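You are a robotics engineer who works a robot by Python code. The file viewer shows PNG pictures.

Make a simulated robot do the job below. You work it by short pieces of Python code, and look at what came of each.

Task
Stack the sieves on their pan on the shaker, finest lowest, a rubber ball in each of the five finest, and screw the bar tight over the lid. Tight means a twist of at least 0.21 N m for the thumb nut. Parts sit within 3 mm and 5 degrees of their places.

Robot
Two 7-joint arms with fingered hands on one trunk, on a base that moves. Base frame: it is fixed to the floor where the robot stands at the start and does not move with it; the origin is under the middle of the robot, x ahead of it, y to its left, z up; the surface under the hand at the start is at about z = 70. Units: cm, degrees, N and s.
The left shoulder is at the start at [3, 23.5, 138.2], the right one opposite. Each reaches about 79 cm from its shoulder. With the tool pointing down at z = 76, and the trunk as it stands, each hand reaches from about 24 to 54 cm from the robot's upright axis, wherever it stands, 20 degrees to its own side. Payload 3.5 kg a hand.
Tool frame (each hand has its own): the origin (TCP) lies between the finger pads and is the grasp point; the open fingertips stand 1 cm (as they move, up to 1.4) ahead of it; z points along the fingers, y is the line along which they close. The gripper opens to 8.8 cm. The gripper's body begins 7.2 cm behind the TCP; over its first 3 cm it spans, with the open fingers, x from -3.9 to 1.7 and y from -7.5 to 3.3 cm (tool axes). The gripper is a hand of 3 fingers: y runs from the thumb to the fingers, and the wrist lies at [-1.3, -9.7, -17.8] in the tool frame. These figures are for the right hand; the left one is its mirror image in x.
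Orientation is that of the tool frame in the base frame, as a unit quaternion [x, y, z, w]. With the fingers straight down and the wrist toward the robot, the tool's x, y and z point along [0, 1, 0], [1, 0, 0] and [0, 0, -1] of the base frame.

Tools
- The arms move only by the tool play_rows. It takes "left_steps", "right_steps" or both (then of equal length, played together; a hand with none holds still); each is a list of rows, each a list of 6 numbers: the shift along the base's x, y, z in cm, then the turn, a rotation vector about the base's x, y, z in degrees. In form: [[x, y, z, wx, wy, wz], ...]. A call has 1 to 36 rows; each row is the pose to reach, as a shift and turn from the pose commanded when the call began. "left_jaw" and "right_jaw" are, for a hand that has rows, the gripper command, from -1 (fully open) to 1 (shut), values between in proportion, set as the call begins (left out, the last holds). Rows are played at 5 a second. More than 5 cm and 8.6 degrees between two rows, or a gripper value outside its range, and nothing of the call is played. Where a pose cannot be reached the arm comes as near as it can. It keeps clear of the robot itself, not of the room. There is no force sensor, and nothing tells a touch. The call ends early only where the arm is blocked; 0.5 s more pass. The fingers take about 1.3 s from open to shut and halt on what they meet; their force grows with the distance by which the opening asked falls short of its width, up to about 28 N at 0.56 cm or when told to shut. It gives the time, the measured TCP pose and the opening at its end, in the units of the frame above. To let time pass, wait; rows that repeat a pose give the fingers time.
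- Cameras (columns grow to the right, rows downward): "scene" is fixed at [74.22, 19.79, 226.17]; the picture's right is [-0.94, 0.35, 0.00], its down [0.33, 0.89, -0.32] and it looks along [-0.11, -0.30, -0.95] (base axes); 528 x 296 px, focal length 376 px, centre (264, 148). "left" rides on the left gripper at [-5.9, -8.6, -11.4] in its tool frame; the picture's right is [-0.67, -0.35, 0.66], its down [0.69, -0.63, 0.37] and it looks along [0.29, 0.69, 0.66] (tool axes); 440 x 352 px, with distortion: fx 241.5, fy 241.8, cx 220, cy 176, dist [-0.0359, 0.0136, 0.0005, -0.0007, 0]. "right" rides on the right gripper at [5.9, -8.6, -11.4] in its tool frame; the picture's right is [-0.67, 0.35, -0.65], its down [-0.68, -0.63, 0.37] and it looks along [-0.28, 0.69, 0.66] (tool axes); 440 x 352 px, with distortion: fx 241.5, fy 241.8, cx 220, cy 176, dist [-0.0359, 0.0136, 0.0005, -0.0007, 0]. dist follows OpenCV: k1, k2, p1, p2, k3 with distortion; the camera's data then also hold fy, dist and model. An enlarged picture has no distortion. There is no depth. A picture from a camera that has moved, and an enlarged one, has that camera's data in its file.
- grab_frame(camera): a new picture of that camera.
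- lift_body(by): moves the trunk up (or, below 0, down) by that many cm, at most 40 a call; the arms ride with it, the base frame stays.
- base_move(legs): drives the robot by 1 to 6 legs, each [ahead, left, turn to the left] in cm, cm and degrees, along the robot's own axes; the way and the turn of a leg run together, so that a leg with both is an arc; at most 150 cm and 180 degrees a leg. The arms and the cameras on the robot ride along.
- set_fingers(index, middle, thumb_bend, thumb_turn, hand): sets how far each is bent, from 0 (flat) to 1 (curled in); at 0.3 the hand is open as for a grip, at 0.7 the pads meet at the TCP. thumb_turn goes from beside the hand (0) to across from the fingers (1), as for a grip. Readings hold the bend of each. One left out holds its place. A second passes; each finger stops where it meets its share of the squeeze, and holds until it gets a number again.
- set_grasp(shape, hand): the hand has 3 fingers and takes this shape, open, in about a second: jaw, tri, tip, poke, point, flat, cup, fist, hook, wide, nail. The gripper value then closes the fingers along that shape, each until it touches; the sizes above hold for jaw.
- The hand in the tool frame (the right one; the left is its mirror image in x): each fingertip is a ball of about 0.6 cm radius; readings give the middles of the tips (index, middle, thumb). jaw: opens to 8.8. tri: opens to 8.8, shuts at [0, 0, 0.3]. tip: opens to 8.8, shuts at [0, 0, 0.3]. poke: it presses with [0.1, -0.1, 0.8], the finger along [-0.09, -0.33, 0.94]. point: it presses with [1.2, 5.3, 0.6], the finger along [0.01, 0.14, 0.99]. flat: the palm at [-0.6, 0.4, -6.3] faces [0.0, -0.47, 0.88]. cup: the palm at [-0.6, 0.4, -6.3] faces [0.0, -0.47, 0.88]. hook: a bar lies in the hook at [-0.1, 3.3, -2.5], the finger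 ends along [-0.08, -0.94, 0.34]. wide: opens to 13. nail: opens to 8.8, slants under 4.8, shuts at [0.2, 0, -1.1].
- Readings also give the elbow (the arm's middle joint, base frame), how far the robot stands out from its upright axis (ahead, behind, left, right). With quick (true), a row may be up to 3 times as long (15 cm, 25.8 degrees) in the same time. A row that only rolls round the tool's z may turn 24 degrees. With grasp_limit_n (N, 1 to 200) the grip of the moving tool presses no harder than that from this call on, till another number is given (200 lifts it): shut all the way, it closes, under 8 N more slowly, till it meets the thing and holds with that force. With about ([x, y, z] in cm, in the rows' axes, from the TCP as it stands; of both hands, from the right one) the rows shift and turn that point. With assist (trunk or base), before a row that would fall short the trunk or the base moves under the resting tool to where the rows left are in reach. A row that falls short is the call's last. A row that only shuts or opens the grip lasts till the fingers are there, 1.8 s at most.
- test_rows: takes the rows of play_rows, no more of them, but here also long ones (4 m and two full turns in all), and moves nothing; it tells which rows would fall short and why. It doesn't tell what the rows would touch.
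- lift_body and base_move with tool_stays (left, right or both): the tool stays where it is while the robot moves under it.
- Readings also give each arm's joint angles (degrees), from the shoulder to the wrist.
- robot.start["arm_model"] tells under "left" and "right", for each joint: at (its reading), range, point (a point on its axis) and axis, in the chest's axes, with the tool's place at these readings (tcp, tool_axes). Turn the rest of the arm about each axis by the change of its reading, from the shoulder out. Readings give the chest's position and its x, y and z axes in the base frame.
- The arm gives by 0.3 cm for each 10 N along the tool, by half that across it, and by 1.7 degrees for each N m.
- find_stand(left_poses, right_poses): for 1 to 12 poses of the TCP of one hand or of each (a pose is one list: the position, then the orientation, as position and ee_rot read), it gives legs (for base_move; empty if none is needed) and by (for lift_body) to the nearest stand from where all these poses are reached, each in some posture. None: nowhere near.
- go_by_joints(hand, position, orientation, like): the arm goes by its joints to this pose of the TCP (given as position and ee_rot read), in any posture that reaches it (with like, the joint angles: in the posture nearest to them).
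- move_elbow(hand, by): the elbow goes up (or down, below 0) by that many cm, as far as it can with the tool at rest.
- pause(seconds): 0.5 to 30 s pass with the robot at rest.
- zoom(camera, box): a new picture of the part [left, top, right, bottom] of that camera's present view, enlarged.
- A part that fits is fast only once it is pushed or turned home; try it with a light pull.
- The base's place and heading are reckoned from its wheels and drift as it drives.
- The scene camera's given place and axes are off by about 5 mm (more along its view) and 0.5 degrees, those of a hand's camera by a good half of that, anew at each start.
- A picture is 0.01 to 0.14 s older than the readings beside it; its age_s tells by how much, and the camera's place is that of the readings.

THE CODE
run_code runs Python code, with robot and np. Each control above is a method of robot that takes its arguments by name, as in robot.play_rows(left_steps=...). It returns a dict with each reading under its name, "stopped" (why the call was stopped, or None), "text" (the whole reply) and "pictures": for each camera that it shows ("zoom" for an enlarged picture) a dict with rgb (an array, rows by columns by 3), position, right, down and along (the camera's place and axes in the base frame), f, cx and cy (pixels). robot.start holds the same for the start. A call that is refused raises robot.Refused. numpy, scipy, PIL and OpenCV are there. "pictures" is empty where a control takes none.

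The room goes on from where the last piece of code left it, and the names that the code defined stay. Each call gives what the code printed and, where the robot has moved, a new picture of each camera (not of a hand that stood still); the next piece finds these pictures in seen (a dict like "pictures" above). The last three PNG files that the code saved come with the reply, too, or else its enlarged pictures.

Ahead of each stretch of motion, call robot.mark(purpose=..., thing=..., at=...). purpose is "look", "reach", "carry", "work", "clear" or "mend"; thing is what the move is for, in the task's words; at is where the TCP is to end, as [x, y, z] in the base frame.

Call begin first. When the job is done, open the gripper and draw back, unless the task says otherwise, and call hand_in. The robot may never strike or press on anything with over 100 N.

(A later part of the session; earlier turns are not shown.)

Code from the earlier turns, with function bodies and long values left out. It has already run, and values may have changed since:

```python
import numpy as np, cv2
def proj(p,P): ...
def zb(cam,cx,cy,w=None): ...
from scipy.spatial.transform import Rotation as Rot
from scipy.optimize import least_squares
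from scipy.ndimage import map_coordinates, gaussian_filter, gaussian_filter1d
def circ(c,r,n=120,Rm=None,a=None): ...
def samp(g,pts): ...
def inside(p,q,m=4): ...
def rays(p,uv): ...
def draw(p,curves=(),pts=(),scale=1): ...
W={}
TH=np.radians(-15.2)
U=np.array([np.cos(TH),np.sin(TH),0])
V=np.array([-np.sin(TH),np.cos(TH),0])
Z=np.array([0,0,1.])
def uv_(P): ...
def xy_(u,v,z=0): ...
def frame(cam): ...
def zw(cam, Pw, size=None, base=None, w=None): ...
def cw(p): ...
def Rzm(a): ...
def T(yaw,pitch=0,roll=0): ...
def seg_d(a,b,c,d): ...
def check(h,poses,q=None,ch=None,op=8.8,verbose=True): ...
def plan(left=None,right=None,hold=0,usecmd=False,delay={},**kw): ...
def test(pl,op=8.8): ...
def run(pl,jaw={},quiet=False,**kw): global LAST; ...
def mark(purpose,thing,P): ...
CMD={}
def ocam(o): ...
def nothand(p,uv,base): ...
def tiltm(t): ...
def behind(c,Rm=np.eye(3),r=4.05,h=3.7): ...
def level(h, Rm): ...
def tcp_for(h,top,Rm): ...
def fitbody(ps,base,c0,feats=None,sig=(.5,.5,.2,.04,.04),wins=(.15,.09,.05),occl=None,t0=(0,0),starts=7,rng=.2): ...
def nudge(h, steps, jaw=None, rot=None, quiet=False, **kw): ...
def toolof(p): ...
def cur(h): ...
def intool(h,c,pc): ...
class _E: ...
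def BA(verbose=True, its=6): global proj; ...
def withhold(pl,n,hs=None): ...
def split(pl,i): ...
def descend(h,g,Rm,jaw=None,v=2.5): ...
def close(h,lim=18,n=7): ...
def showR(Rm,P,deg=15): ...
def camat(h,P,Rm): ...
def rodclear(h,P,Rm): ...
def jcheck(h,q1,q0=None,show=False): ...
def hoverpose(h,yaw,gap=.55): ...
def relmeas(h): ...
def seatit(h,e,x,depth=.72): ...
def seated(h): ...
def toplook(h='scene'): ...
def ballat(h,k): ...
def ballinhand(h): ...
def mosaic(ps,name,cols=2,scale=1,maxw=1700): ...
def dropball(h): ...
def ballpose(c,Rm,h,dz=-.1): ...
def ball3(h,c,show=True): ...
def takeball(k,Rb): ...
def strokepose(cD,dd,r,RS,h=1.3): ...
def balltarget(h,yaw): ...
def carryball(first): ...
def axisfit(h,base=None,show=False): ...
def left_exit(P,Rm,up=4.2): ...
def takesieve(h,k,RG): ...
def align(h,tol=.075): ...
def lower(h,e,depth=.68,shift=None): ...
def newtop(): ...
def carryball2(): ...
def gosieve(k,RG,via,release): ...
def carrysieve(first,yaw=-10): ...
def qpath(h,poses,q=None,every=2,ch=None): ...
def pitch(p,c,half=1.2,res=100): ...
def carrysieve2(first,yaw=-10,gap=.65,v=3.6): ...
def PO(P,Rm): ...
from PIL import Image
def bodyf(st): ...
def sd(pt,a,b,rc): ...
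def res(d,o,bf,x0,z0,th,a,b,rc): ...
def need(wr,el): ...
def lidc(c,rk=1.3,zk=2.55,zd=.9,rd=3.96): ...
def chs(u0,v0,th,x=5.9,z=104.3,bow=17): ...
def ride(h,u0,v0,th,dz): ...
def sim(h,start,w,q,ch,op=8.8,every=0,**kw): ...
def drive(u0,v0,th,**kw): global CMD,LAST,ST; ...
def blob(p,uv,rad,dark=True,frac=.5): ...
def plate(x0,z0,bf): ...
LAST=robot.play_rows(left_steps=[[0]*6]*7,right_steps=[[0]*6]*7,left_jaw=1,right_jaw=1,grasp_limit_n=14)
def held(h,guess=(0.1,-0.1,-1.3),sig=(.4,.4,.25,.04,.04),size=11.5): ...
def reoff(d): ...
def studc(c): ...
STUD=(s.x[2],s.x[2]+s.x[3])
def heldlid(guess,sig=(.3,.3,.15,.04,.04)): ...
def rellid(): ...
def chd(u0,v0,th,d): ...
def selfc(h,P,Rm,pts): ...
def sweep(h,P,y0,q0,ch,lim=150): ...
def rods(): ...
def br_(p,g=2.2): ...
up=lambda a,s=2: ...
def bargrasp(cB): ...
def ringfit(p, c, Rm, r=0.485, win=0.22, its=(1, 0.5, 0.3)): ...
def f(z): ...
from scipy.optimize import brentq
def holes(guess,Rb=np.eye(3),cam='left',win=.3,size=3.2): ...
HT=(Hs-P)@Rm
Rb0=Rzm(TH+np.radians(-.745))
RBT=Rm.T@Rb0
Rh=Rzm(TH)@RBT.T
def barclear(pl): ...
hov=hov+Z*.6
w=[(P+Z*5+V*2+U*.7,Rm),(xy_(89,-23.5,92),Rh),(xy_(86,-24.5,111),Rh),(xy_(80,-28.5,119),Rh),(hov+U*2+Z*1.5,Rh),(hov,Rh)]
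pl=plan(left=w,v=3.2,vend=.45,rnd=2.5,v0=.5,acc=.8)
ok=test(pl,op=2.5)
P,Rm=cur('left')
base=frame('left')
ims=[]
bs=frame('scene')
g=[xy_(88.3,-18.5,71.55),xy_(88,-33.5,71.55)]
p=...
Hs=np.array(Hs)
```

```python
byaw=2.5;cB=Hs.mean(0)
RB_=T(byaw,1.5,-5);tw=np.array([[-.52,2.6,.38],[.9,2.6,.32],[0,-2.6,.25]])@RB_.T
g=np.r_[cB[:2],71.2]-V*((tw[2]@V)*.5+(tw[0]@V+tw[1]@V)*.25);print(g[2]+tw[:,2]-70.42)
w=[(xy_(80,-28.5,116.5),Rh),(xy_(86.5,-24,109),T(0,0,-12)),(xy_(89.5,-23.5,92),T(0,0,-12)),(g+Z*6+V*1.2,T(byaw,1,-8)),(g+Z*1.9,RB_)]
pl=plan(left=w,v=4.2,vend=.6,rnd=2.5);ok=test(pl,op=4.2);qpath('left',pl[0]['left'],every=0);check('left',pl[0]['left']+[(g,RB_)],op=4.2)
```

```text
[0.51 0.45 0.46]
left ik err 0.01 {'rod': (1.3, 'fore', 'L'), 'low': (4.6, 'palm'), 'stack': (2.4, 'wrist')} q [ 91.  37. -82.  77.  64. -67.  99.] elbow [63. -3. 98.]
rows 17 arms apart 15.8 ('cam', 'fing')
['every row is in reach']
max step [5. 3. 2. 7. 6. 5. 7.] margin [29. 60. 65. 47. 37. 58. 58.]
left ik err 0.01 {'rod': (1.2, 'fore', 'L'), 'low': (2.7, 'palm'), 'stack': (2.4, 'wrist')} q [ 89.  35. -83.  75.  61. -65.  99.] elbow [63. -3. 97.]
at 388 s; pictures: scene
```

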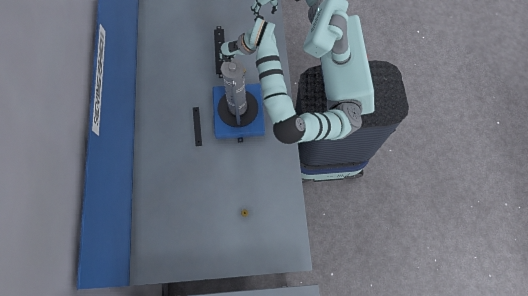

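```python
RB_=T(byaw,1.5,-6);w[-1]=(g+Z*1.9,RB_);pl=plan(left=w,v=4.2,vend=.6,rnd=2.5)
mark('mend','bar',g);run(pl,jaw={'left':.05},grasp_limit_n=200);print(LAST['left_fingertips'],LAST['left_bend'])
P,Rm=cur('left');HB,ims=holes(Hs,win=.4)
f=lambda z:np.linalg.norm(np.diff([o+d*(z-o[2])/d[2] for o,d,_,_2 in HB],axis=0))-15
zb_=brentq(f,68,75);Hs=np.array([o+d*(zb_-o[2])/d[2] for o,d,_,_2 in HB])
print(zb_,[h[2:] for h in HB],[uv_(h) for h in Hs],'centre in tool',(Hs.mean(0)-P)@Rm,'yaw',np.degrees(np.arctan2(-(Hs[0]-Hs[1])@U,(Hs[0]-Hs[1])@V)))
def tipview(h,size=7,at=(0,0,0)):
    P,Rm=cur(h);p=zw(h,P+Rm@at,size);q=cw(p);q['rgb']=br_(p);cs=[]
    for t in LAST[h+'_fingertips']:
        c=P+Rm@t;d=c-q['position'];d/=np.linalg.norm(d);a=np.cross(d,q['down']);a/=np.linalg.norm(a);cs.append(circ(c,.6,60,np.c_[a,np.cross(d,a),d]))
    return draw(q,cs,np.zeros((0,2)),scale=2)
mosaic(ims,'m1.png');Image.fromarray(tipview('left')).save('m2.png')
```

```text
left uvz [ 89.16 -27.32  73.23] yaw 2.5 w 4.12 err [ 0.01 -0.05  0.13] rot err [-0.37 -0.18  0.02] elbow [63. -2. 99.] q [ 91.  38. -83.  78.  63. -66. 100.]
[[-0.49, 2.7, 0.26], [0.92, 2.64, 0.32], [-0.04, -2.71, 0.21]] [0.51, 0.51, 0.5, 1.0]
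71.62760265526987 [(101, 120), (89, 120)] [array([ 88.87, -19.6 ]), array([ 89.55, -34.58])] centre in tool [0.41 0.02 1.57] yaw 2.6014001089218044
at 392 s; pictures: scene, left, m1.png, m2.png
```

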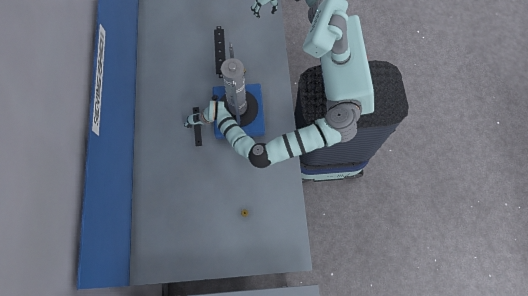

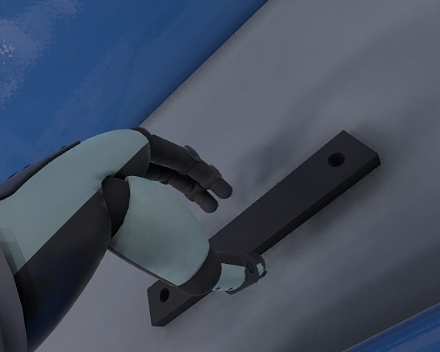

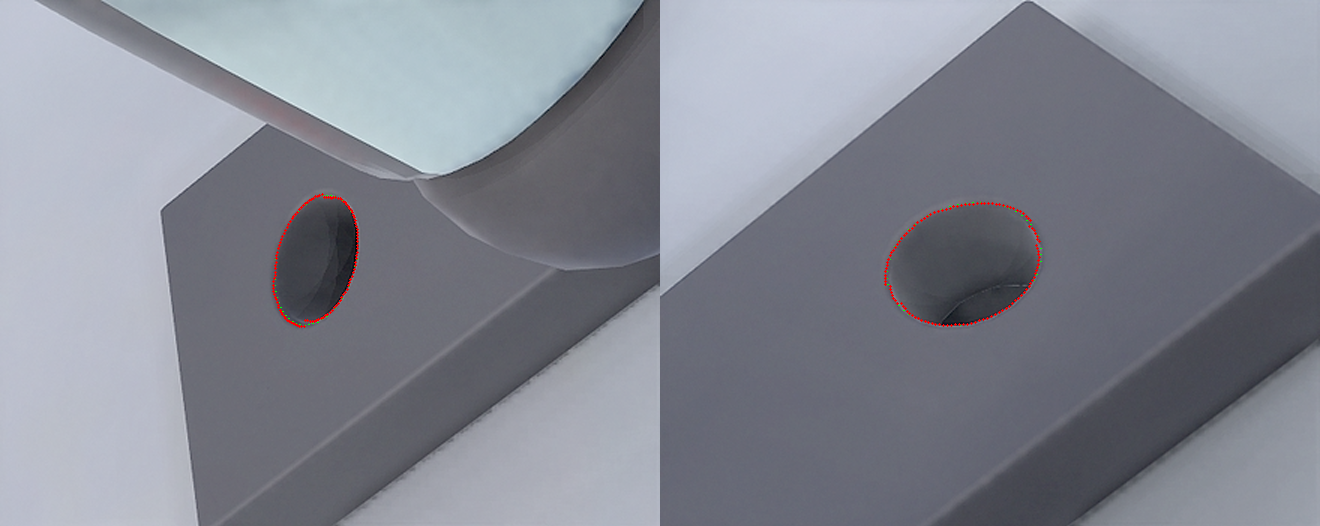

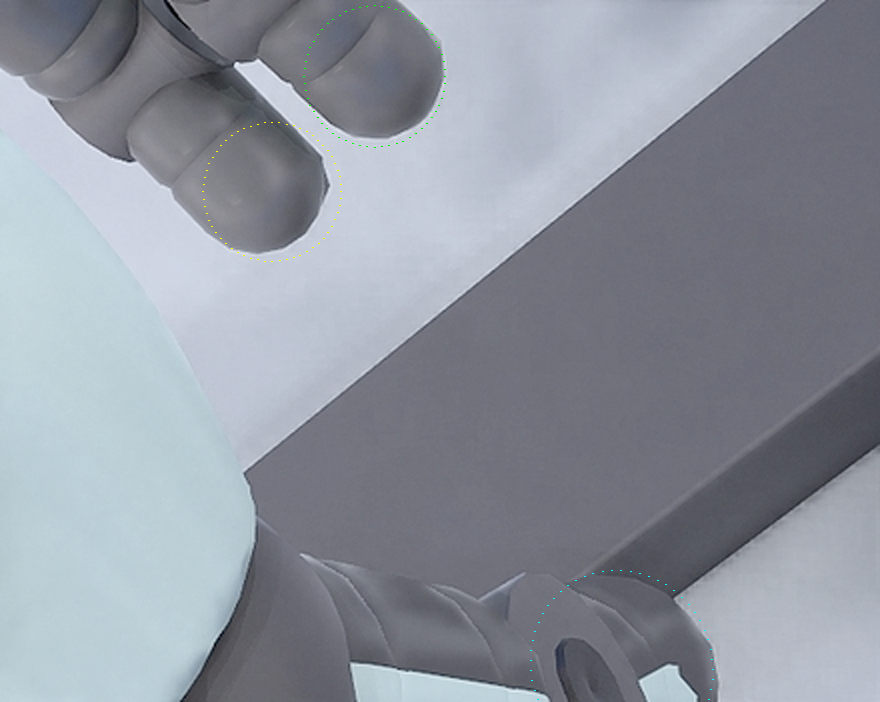

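```python
CMD['left']=cur('left') if False else CMD['left']
d=Hs.mean(0)-Rm@[.17,0,-.34]-P;print(d)
nudge('left',[d*.3,d*.62,d*.86,d],quiet=False)
def barrel(guess,Rb=np.eye(3)):
    P,Rm=cur('left');HB,ims=holes(guess,Rb)
    f=lambda z:np.linalg.norm(np.diff([o+d*(z-o[2])/d[2] for o,d,_,_2 in HB],axis=0))-15
    z=brentq(f,guess[0][2]-3,guess[0][2]+3);H=np.array([o+d*(z-o[2])/d[2] for o,d,_,_2 in HB])
    print('z',round(z,2),[h[2:] for h in HB],'in tool',((H-P)@Rm).round(2).tolist(),'centre',(H.mean(0)-P)@Rm,'yaw',round(np.degrees(np.arctan2(-(H[0]-H[1])@U,(H[0]-H[1])@V)),2));return H,ims
Hs,ims=barrel(Hs);t1=tipview('left');print(LAST['left_fingertips'])
Image.fromarray(t1).save('m1.png')
```

```text
[ 0.08  0.01 -1.92]
left uvz [ 89.14 -27.24  71.07] yaw 2.6 w 4.12 err [-0.07  0.03 -0.1 ] rot err [-0.3  -0.02  0.12] elbow [62. -2. 97.] q [ 89.  37. -83.  76.  61. -64. 100.]
z 71.4 [(100, 120), (75, 120)] in tool [[7.58, -0.01, -1.16], [-7.33, 0.01, 0.48]] centre [ 0.13 -0.   -0.34] yaw 2.69
[[-0.49, 2.7, 0.26], [0.92, 2.64, 0.32], [-0.04, -2.71, 0.21]]
at 393 s; pictures: scene, left, m1.png
```

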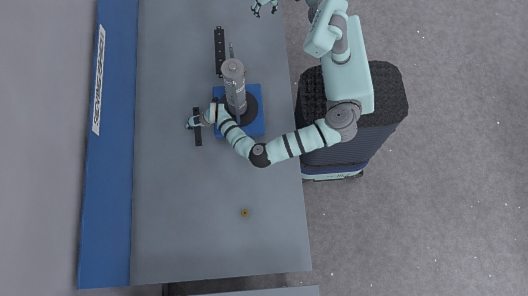

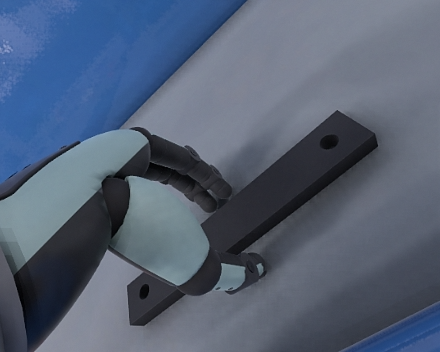

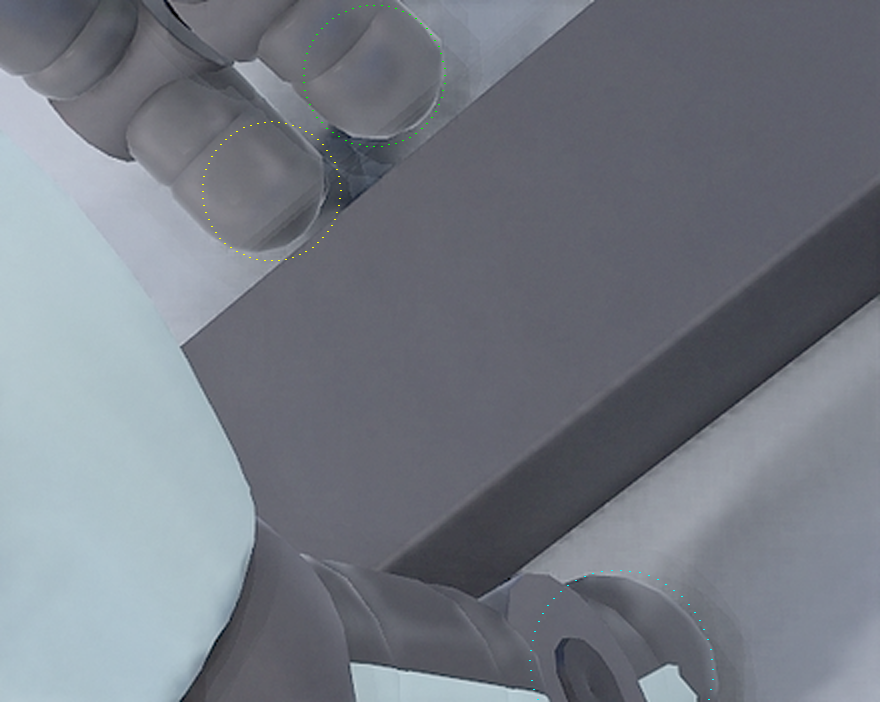

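```python
nudge('left',[-Z*.2,-Z*.3],quiet=False)
Hs,ims=barrel(Hs);t1=tipview('left');print(LAST['left_fingertips'])
Image.fromarray(t1).save('m1.png')
```

```text
left uvz [ 89.19 -27.12  71.09] yaw 2.6 w 4.13 err [0.01 0.13 0.21] rot err [-0.33 -0.17  0.06] elbow [62. -2. 97.] q [ 89.  36. -83.  76.  61. -64. 100.]
z 71.54 [(78, 120), (96, 120)] in tool [[7.57, -0.04, -1.29], [-7.34, -0.02, 0.36]] centre [ 0.11 -0.03 -0.46] yaw 2.63
[[-0.49, 2.7, 0.26], [0.92, 2.64, 0.32], [-0.04, -2.71, 0.21]]
at 393 s; pictures: scene, m1.png
```

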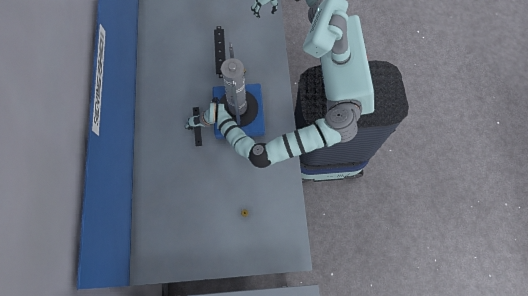

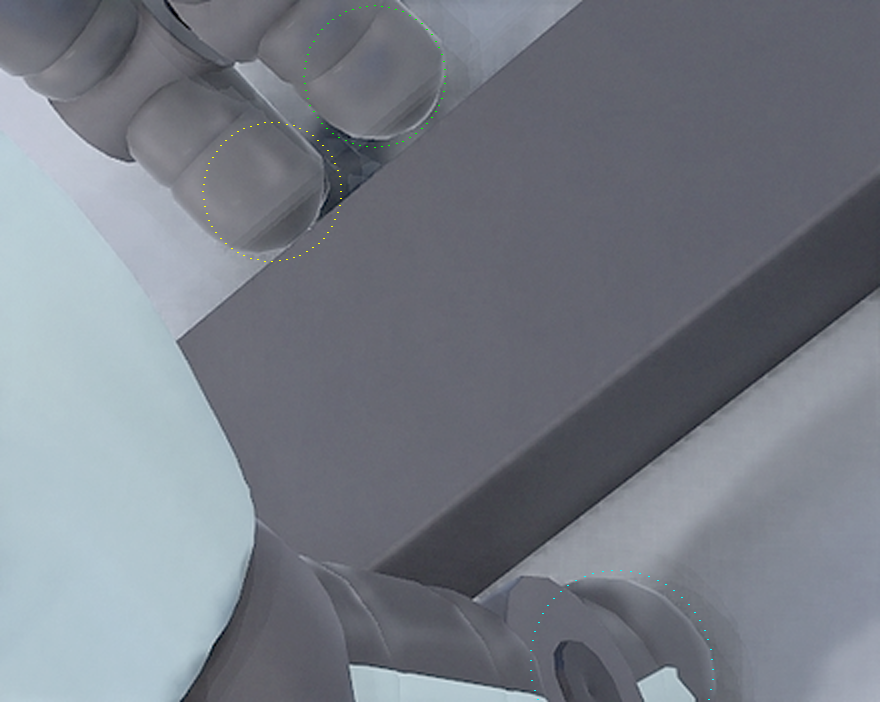

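```python
nudge('left',[Z*.08]*6,jaw=1,grasp_limit_n=200);print(LAST['left_fingertips'],LAST['left_bend'],LAST['left_width'])
Hs,ims=barrel(Hs);t1=tipview('left');Image.fromarray(t1).save('m1.png')
```

```text
left uvz [ 89.2  -27.11  71.06] yaw 2.5 w 2.11 err [0.02 0.14 0.1 ] rot err [-0.32 -0.12  0.01] elbow [62. -2. 97.] q [ 89.  36. -83.  76.  61. -64. 100.]
[[-0.28, 1.64, 0.26], [0.91, 1.63, 0.33], [-0.02, -1.78, 0.12]] [0.61, 0.61, 0.6, 1.0] 2.11
z 71.52 [(87, 120), (93, 120)] in tool [[7.6, -0.29, -1.31], [-7.31, -0.14, 0.34]] centre [ 0.15 -0.22 -0.48] yaw 3.08
at 395 s; pictures: scene, left, m1.png
```

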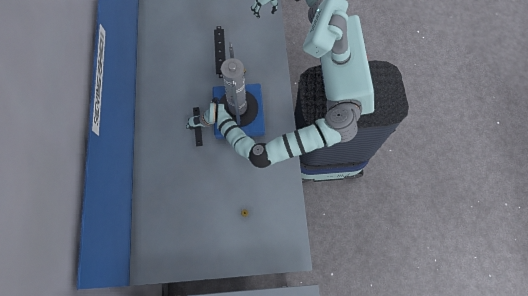

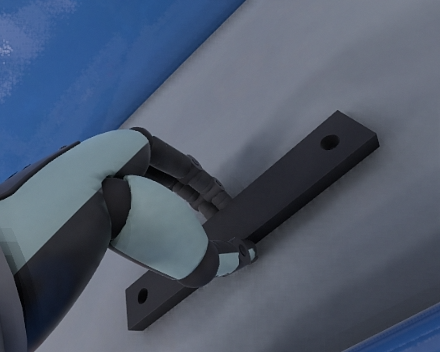

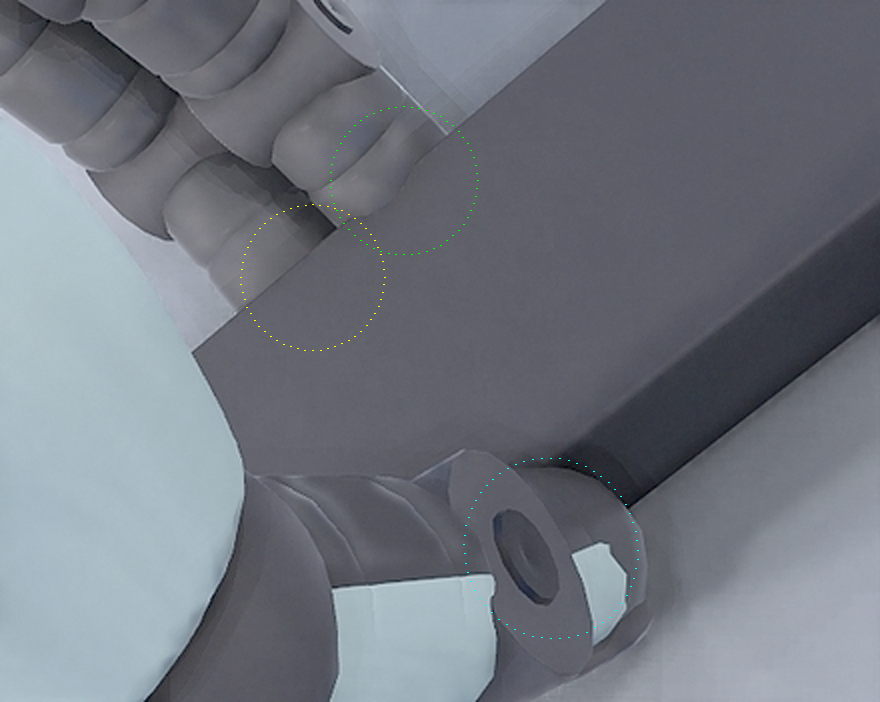

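```python
HT0=(Hs-cur('left')[0])@cur('left')[1]
mark('carry','bar',CMD['left'][0]+Z*.9)
nudge('left',[Z*a for a in (.12,.3,.5,.7,.9)]);print(LAST['left_fingertips'],LAST['left_bend'],LAST['left_width'])
P,Rm=cur('left');Hs,ims=barrel(P+HT0@Rm.T);mosaic(ims,'m2.png');t1=tipview('left');Image.fromarray(t1).save('m1.png')
```

```text
left uvz [ 89.16 -27.22  71.84] yaw 2.6 w 2.02 err [-0.05  0.05 -0.02] rot err [-0.3  -0.03  0.06] elbow [62. -2. 98.] q [ 89.  37. -83.  77.  62. -65. 100.]
[[-0.01, 1.54, 0.32], [0.96, 1.58, 0.33], [-0.02, -1.78, 0.12]] [0.61, 0.62, 0.58, 1.0] 2.02
z 72.25 [(83, 116), (54, 120)] in tool [[7.68, -0.96, -1.29], [-7.16, 0.47, 0.39]] centre [ 0.26 -0.24 -0.45] yaw 8.02
at 397 s; pictures: scene, left, m2.png, m1.png
```

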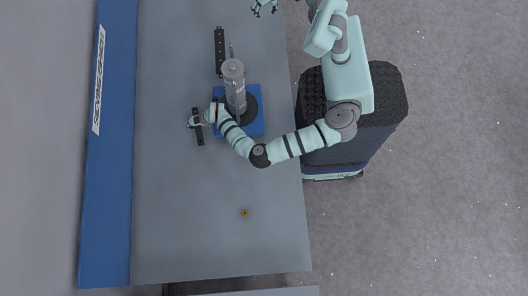

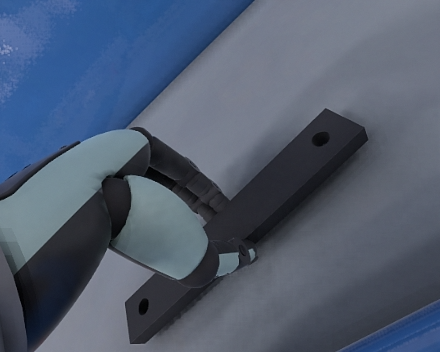

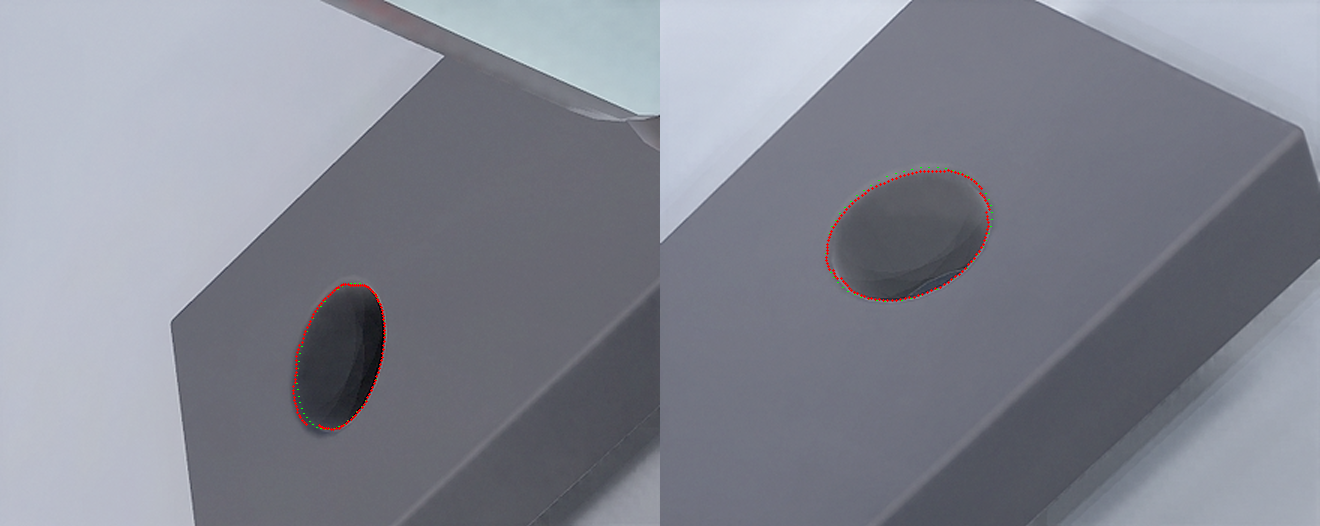

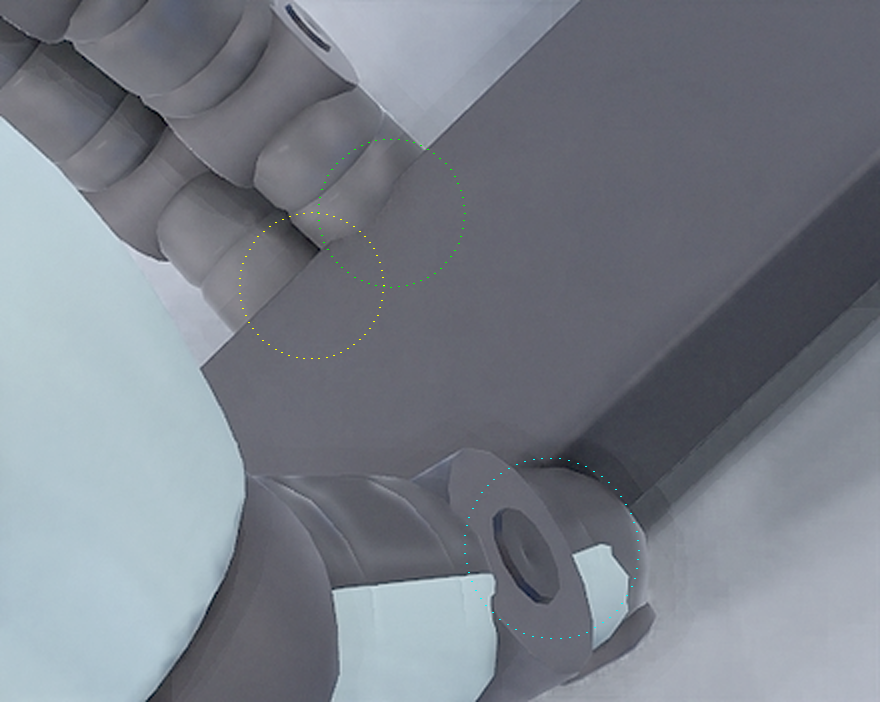

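```python
Hs,ims=barrel(Hs,Rzm(np.radians(8)));t1=tipview('left');Image.fromarray(t1).save('m1.png')
t=robot.test_rows(left_steps=[[0]*6]);print(t['text'])
```

```text
z 72.27 [(95, 120), (97, 120)] in tool [[7.68, -0.98, -1.31], [-7.16, 0.43, 0.36]] centre [ 0.26 -0.27 -0.47] yaw 7.98
every row is in reach
left fingertips at the last pose, as now bent (base frame): [[80.3, -50.0, 71.6], [80.5, -49.0, 71.5], [77.0, -49.2, 71.6]]
at 397 s; pictures: scene, m1.png
```

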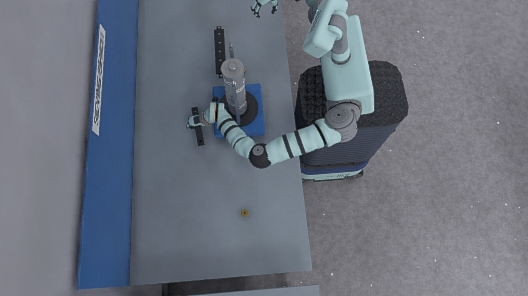

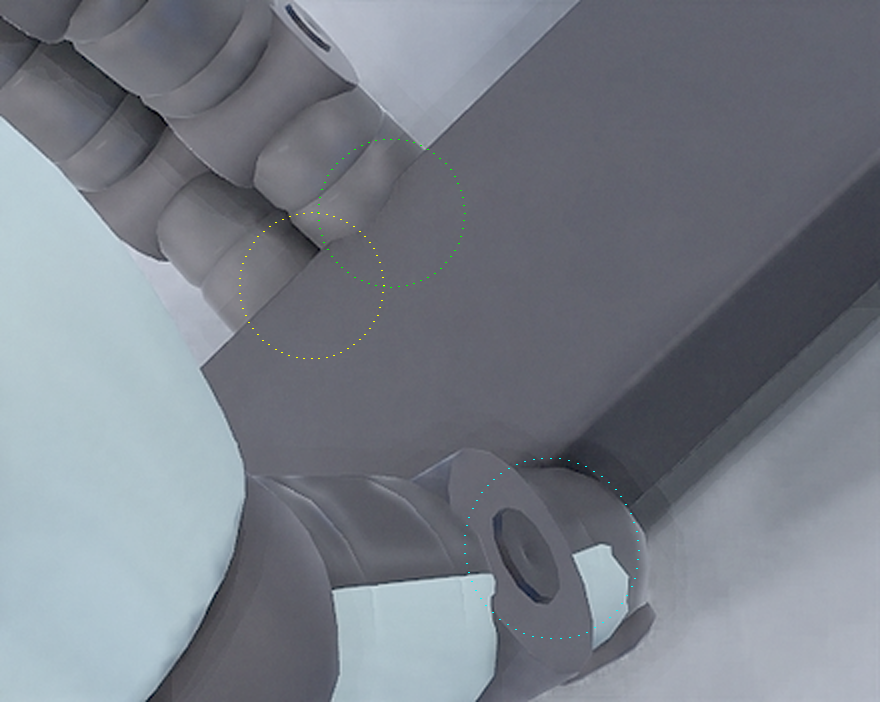

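```python
P,Rm=cur('left');HT0=(Hs-P)@Rm
R1=Rzm(np.radians(-5))@Rm
pl=plan(left=[(P+Z*6+V*1.5,R1)],v=1.3,vend=.5,v0=.3,acc=.35);ok=test(pl,op=2.5);assert ok
run(pl);print(LAST['left_fingertips'],LAST['left_bend'],LAST['left_width'])
P,Rm=cur('left');Hs,ims=barrel(P+HT0@Rm.T);mosaic(ims,'m2.png');t1=tipview('left');Image.fromarray(t1).save('m1.png')
```

```text
left ik err 0.02 {'rod': (1.6, 'fore', 'L'), 'low': (3.7, 'palm'), 'stack': (2.8, 'cam')} q [ 94.  44. -81.  83.  70. -65.  91.] elbow [ 62.   0. 101.]
rows 7 arms apart 33.1 ('cam', 'fing')
['every row is in reach']
left uvz [ 89.14 -25.64  77.87] yaw -2.3 w 1.91 err [0.01 0.08 0.03] rot err [0.24 0.05 0.11] elbow [ 62.   0. 102.] q [ 94.  44. -81.  83.  70. -65.  91.]
[[-0.83, 1.37, 0.29], [0.85, 1.64, 0.33], [0.09, -1.86, 0.15]] [0.62, 0.61, 0.6, 1.0] 1.91
z 79.06 [(23, 48), (27, 76)] in tool [[7.8, -1.32, -2.07], [-7.11, -1.16, -0.48]] centre [ 0.35 -1.24 -1.27] yaw -1.69
at 398 s; pictures: scene, left, m2.png, m1.png
```

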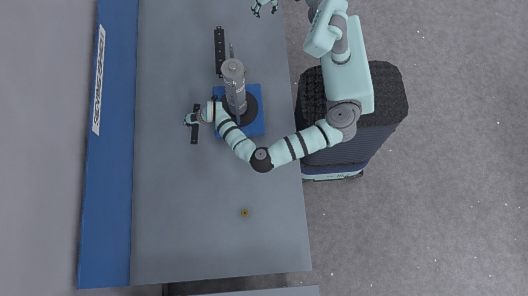

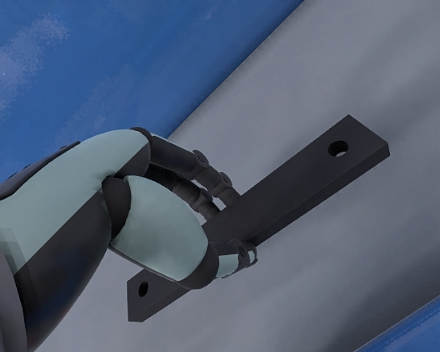

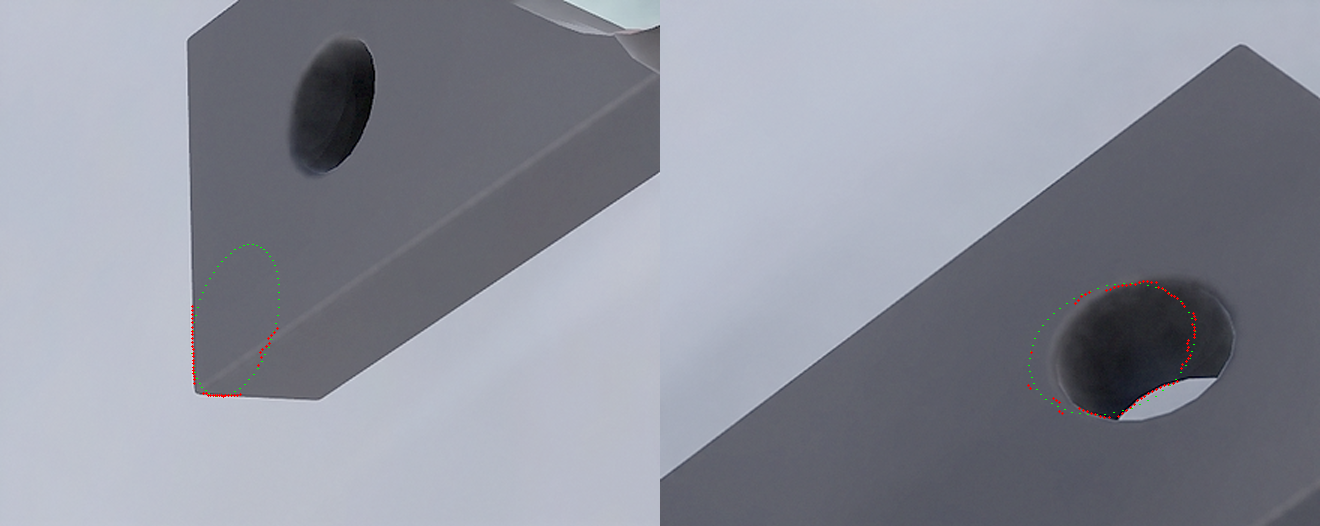

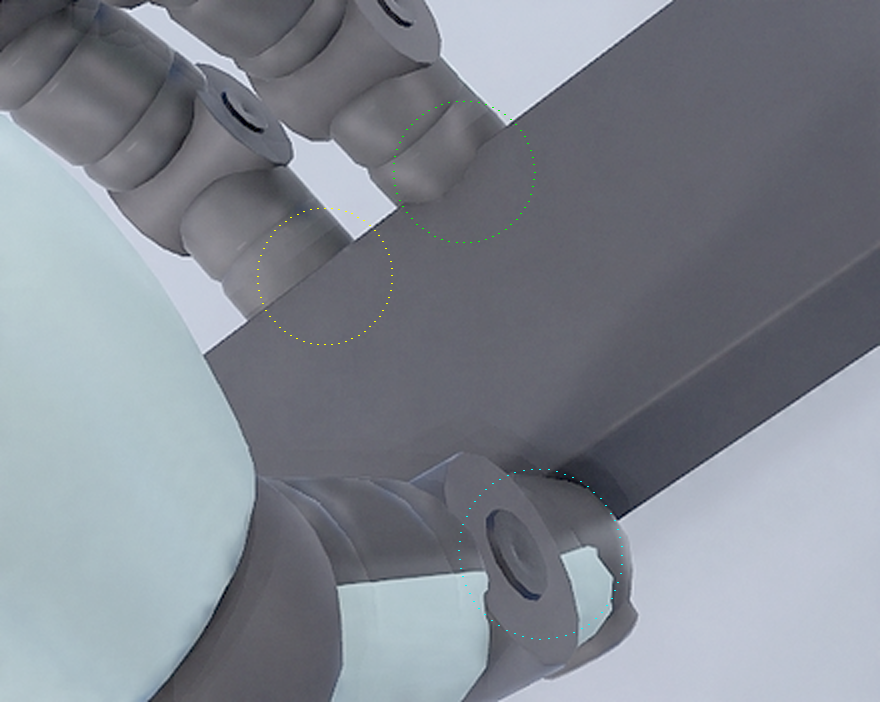

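```python
BW,BL,BT=2.72,18.3,1.13
def baredges():
    E=[];t=np.linspace(-1,1,60)
    for sx in (1,-1): E.append(np.c_[np.full(60,sx*BW/2),t*(BL/2-.2),0*t])
    E.append(np.c_[np.full(60,-BW/2),t*(BL/2-.2),0*t-BT])
    t=np.linspace(-1,1,16)
    for sy in (1,-1): E.append(np.c_[t*(BW/2-.2),np.full(16,sy*BL/2),0*t])
    a=np.linspace(0,2*np.pi,41)
    for sy in (1,-1): E.append(np.c_[.485*np.cos(a),.485*np.sin(a)+7.5*sy,0*a])
    return E
BE=baredges()
def barfit(c0,R0b,cam='left',wins=(.6,.35,.2,.1,.06),sig=(1,1,1,.2,.2,.2),ps=None,occl=None):
    base=frame(cam);x=np.zeros(6)
    pose=lambda x:(c0+x[:3],Rot.from_rotvec(x[3:]).as_matrix()@R0b)
    ps=ps or [zw(cam,c0+R0b@[0,6.2*s,-.5],6.5,base) for s in (1,-1)];qs=[cw(p) for p in ps]
    gs=[gaussian_filter((255*(p['rgb']/255.)**(1/1.8)).mean(2),.9) for p in ps]
    for wn in wins:
        c,Rb=pose(x);O=[]
        for p,q,g in zip(ps,qs,gs):
            sc=q['f']/((c-q['position'])@q['along'])
            for k,E in enumerate(BE):
                if k==1 and wn>.15: continue
                Pw=c+E@Rb.T;uv=proj(q,Pw);tg=np.gradient(uv,axis=0);tg/=np.linalg.norm(tg,axis=1)[:,None];N=np.c_[tg[:,1],-tg[:,0]]
                ts=np.arange(-wn*sc,wn*sc,.3);G=np.abs(np.stack([samp(g,uv+N*(t+1))-samp(g,uv+N*(t-1)) for t in ts],1))
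                i=(G*np.exp(-.5*(ts/(wn*sc))**2)).argmax(1);ok=(G[np.arange(len(uv)),i]>4)&(i>0)&(i<len(ts)-1)&inside(q,uv,5)&(np.abs(E[:,1])>2.2)&~handm(p,uv)
                if occl is not None: ok&=~occl(q,uv)
                O.append((q,E[ok],(uv+N*ts[i][:,None])[ok],N[ok]))
        O=[o for o in O if len(o[1])]
        def f(x):
            c,Rb=pose(x);return np.concatenate([((proj(q,c+E@Rb.T)-uv)*N).sum(1) for q,E,uv,N in O])
        fs_=max(.7,wn*8);rob=lambda r:np.sign(r)*np.sqrt(np.log1p((r/fs_)**2))
        s=least_squares(lambda x:np.r_[rob(f(x)),x/np.array(sig)],x,x_scale=[.1]*3+[.02]*3,max_nfev=25);x=s.x
    c,Rb=pose(x);r=f(x);ims=[]
    for p,q in zip(ps,qs):
        qq=dict(q);qq['rgb']=br_(p);ims.append(draw(qq,[np.vstack([c+E@Rb.T for E in BE])],np.concatenate([o[2] for o in O if o[0] is q] or [np.zeros((0,2))]),scale=1.9))
    P,Rm=cur(cam);e=np.degrees(Rot.from_matrix(Rzm(TH).T@Rb).as_rotvec())
    print('bar',np.r_[uv_(c),c[2]],'about u,v,z',e,'n',int((np.abs(r)<1).sum()),len(r),'| in tool',(c-P)@Rm,np.degrees(Rot.from_matrix(RB_T.T@Rm.T@Rb).as_rotvec()))
    return c,Rb,ims
def handm(p,uv):
    g=p['rgb'].astype(float);m=((g[...,1]-g[...,0])>14)&(g[...,1]>g[...,2]-6);m=cv2.dilate(m.astype(np.uint8),np.ones((35,35),np.uint8))
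    return m[np.clip(uv[:,1].astype(int),0,m.shape[0]-1),np.clip(uv[:,0].astype(int),0,m.shape[1]-1)]>0
RB_T=RB_.T@Rzm(TH+np.radians(2.5))
P,Rm=cur('left');c,Rb,ims=barfit(P+Rm@[.15,-.22,-.45],Rm@RB_T);mosaic(ims,'m1.png')
```

```text
bar [ 88.75 -25.42  78.38] about u,v,z [-0.79 -0.59 -6.36] n 146 187 | in tool [ 0.14 -0.39 -0.54] [-0.7  -0.63 -4.02]
at 398 s; pictures: m1.png
```

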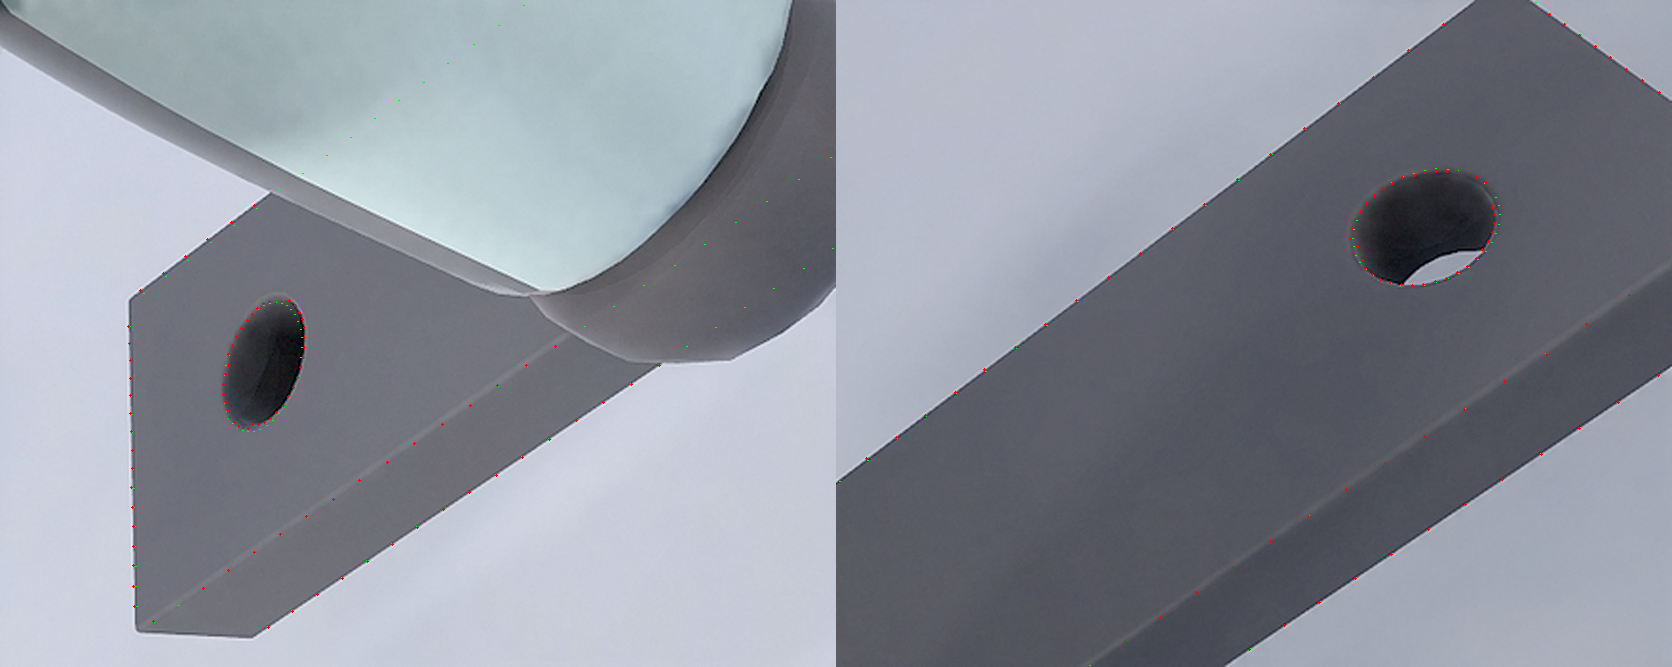

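```python
P,Rm=cur('left');dz=c[2]-71.53
pl=plan(left=[(P-Z*dz,Rm)],v=2.2,vend=.3);mark('mend','bar',P-Z*dz);run(pl,quiet=True)
nudge('left',[0*Z]*4,jaw=.3,rot=[0,0,-3]);print(LAST['left_fingertips'],LAST['left_bend'],LAST['left_width'])
P,Rm=cur('left');c,Rb,ims=barfit(np.r_[c[:2],71.53],Rb);mosaic(ims,'m1.png')
```

```text
left uvz [ 89.11 -25.81  71.07] yaw -5.3 w 3.26 err [-0.07 -0.16  0.05] rot err [-0.17  0.19 -0.01] elbow [62. -1. 98.] q [ 88.  40. -84.  77.  62. -56.  87.]
[[-0.66, 2.08, 0.35], [0.91, 2.24, 0.26], [-0.07, -2.36, 0.18]] [0.56, 0.56, 0.54, 1.0] 3.26
bar [ 88.66 -25.76  71.61] about u,v,z [-0.73 -0.59 -6.02] n 148 189 | in tool [-0.05 -0.45 -0.55] [-0.41 -0.77 -0.67]
at 401 s; pictures: scene, left, m1.png
```

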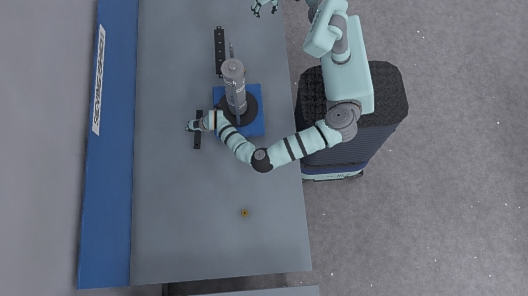

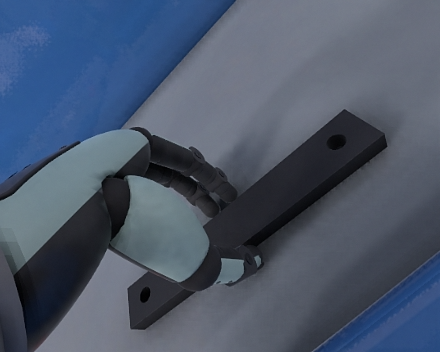

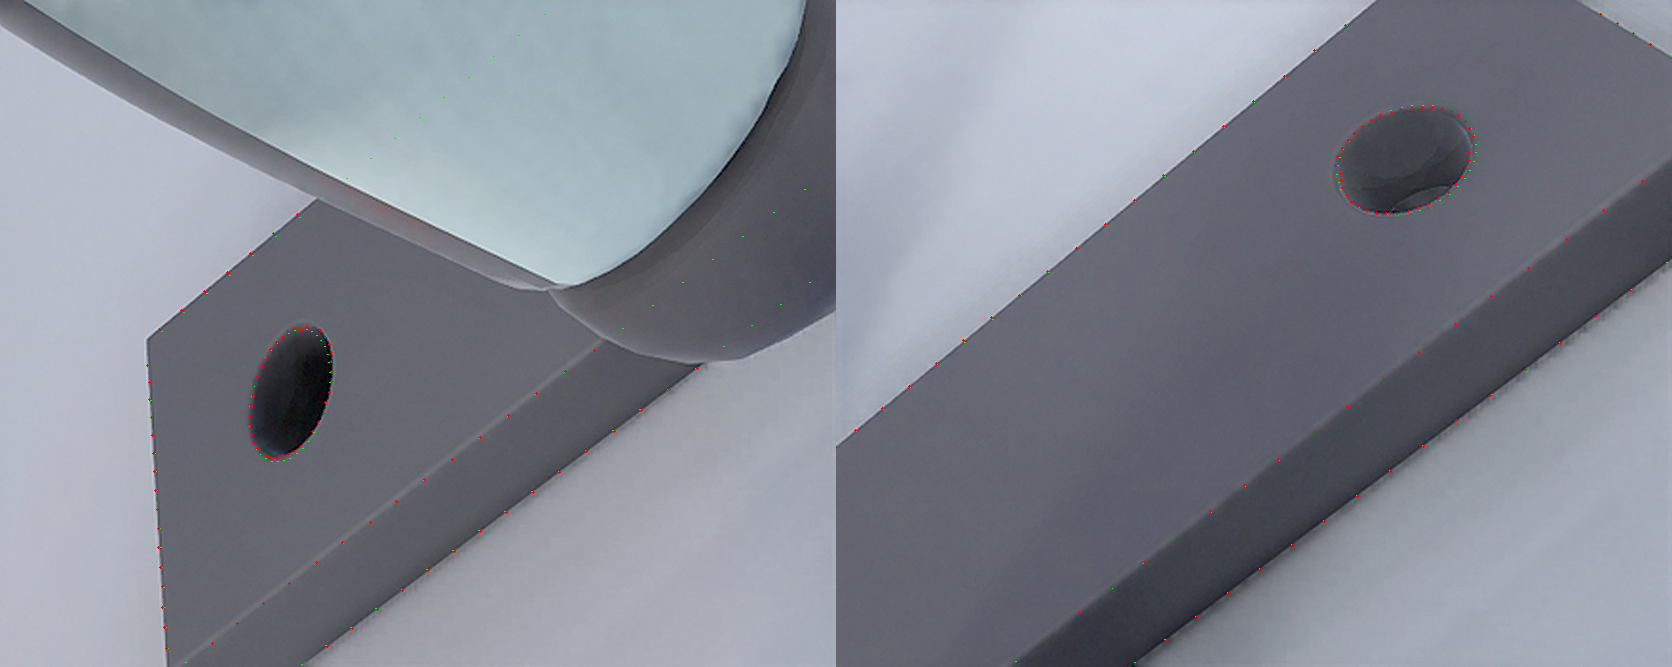

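```python
l=-Rm[:,1]*np.array([1,1,0])*.3-V*.1
nudge('left',[l]*5,jaw=1-2*1.9/8.8);print(LAST['left_fingertips'],LAST['left_bend'],LAST['left_width'])
c,Rb,ims=barfit(c,Rb,wins=(.3,.2,.1,.06))
P,Rm=cur('left');cT,RT=(c-P)@Rm,Rm.T@Rb
mark('carry','bar',P+Z*6)
pl=plan(left=[(P+Z*6+V*.7,Rm)],v=1.5,vend=.5,v0=.2,acc=.35);run(pl);print(LAST['left_fingertips'],LAST['left_bend'],LAST['left_width'])
P,Rm=cur('left');c,Rb,ims=barfit(P+Rm@cT,Rm@RT);mosaic(ims,'m1.png')
```

```text
left uvz [ 88.87 -25.9   71.08] yaw -5.5 w 2.19 err [-0.02 -0.2   0.07] rot err [-0.05  0.18 -0.16] elbow [62. -0. 98.] q [ 88.  41. -84.  78.  62. -56.  88.]
[[-0.49, 1.58, 0.39], [0.86, 1.71, 0.29], [-0.05, -1.94, 0.22]] [0.6, 0.6, 0.58, 1.0] 2.19
bar [ 88.54 -25.86  71.61] about u,v,z [-0.64 -0.57 -5.85] n 143 194 | in tool [-0.04 -0.33 -0.53] [-0.43 -0.78 -0.35]
left uvz [ 88.8  -25.15  77.  ] yaw -5.5 w 2.21 err [-0.06  0.07 -0.08] rot err [-0.09 -0.01 -0.02] elbow [ 62.   1. 101.] q [ 93.  46. -81.  84.  69. -62.  87.]
[[-0.56, 1.57, 0.34], [1.04, 1.69, 0.31], [-0.05, -1.94, 0.22]] [0.6, 0.6, 0.59, 1.0] 2.21
bar [ 88.47 -25.05  77.51] about u,v,z [-1.72 -0.77 -6.02] n 156 200 | in tool [ 0.02 -0.32 -0.52] [-1.42 -0.99 -0.51]
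at 405 s; pictures: scene, left, m1.png
```

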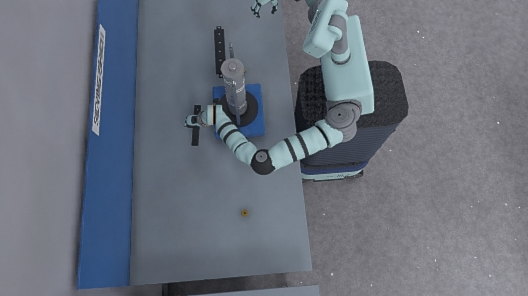

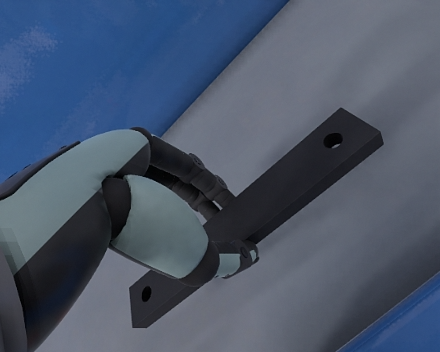

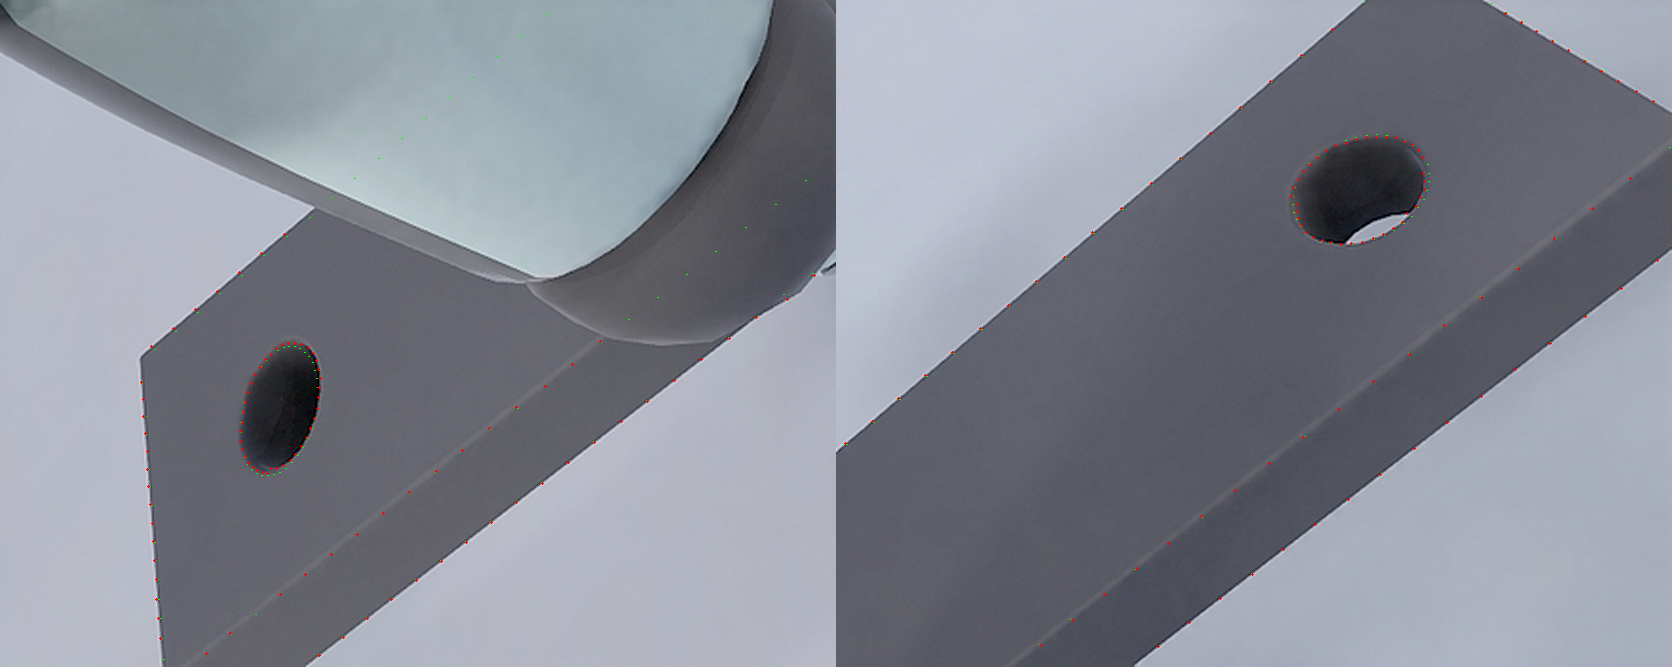

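```python
P,Rm=cur('left');cT,RT=(c-P)@Rm,Rm.T@Rb
BIAS=Rot.from_rotvec(Rzm(TH)@np.radians([-.65,-.57,0])).as_matrix()
Rh=BIAS@Rzm(TH)@RT.T
w=[(xy_(88.5,-24,92),Rm),(xy_(86,-24.5,110),Rm),(xy_(80,-28.5,118),Rh)]
pl=plan(left=w,v=2.6,vend=.5,rnd=3,v0=.4,acc=.45);ok=test(pl,op=2.5);assert ok
mark('carry','bar',xy_(70.4,-32.2,111.3));run(pl);print(LAST['left_fingertips'],LAST['left_bend'],LAST['left_width'])
P,Rm=cur('left');c,Rb,ims=barfit(P+Rm@cT,Rm@RT);mosaic(ims,'m1.png')
```

```text
left ik err 0.03 {'rod': (3.5, 'wrist', 'L'), 'low': (9.1, 'palm'), 'stack': (2.0, 'cam')} q [ 140.   49.  -77.   76.  126. -107.   96.] elbow [ 57.  -3. 124.]
rows 22 arms apart 21.1 ('cam', 'fing')
['every row is in reach']
left uvz [ 80.08 -28.51 118.01] yaw 0.4 w 2.13 err [ 0.07 -0.03  0.01] rot err [ 0.01 -0.1  -0.06] elbow [ 56.  -3. 124.] q [ 139.   50.  -76.   77.  126. -108.   96.]
[[-0.63, 1.56, 0.4], [0.9, 1.63, 0.32], [0.01, -1.94, 0.35]] [0.6, 0.6, 0.59, 1.0] 2.13
bar [ 79.74 -28.49 118.49] about u,v,z [-0.95 -0.96 -0.22] n 151 195 | in tool [-0.03 -0.33 -0.48] [-1.76 -1.29 -0.67]
at 411 s; pictures: scene, left, m1.png
```

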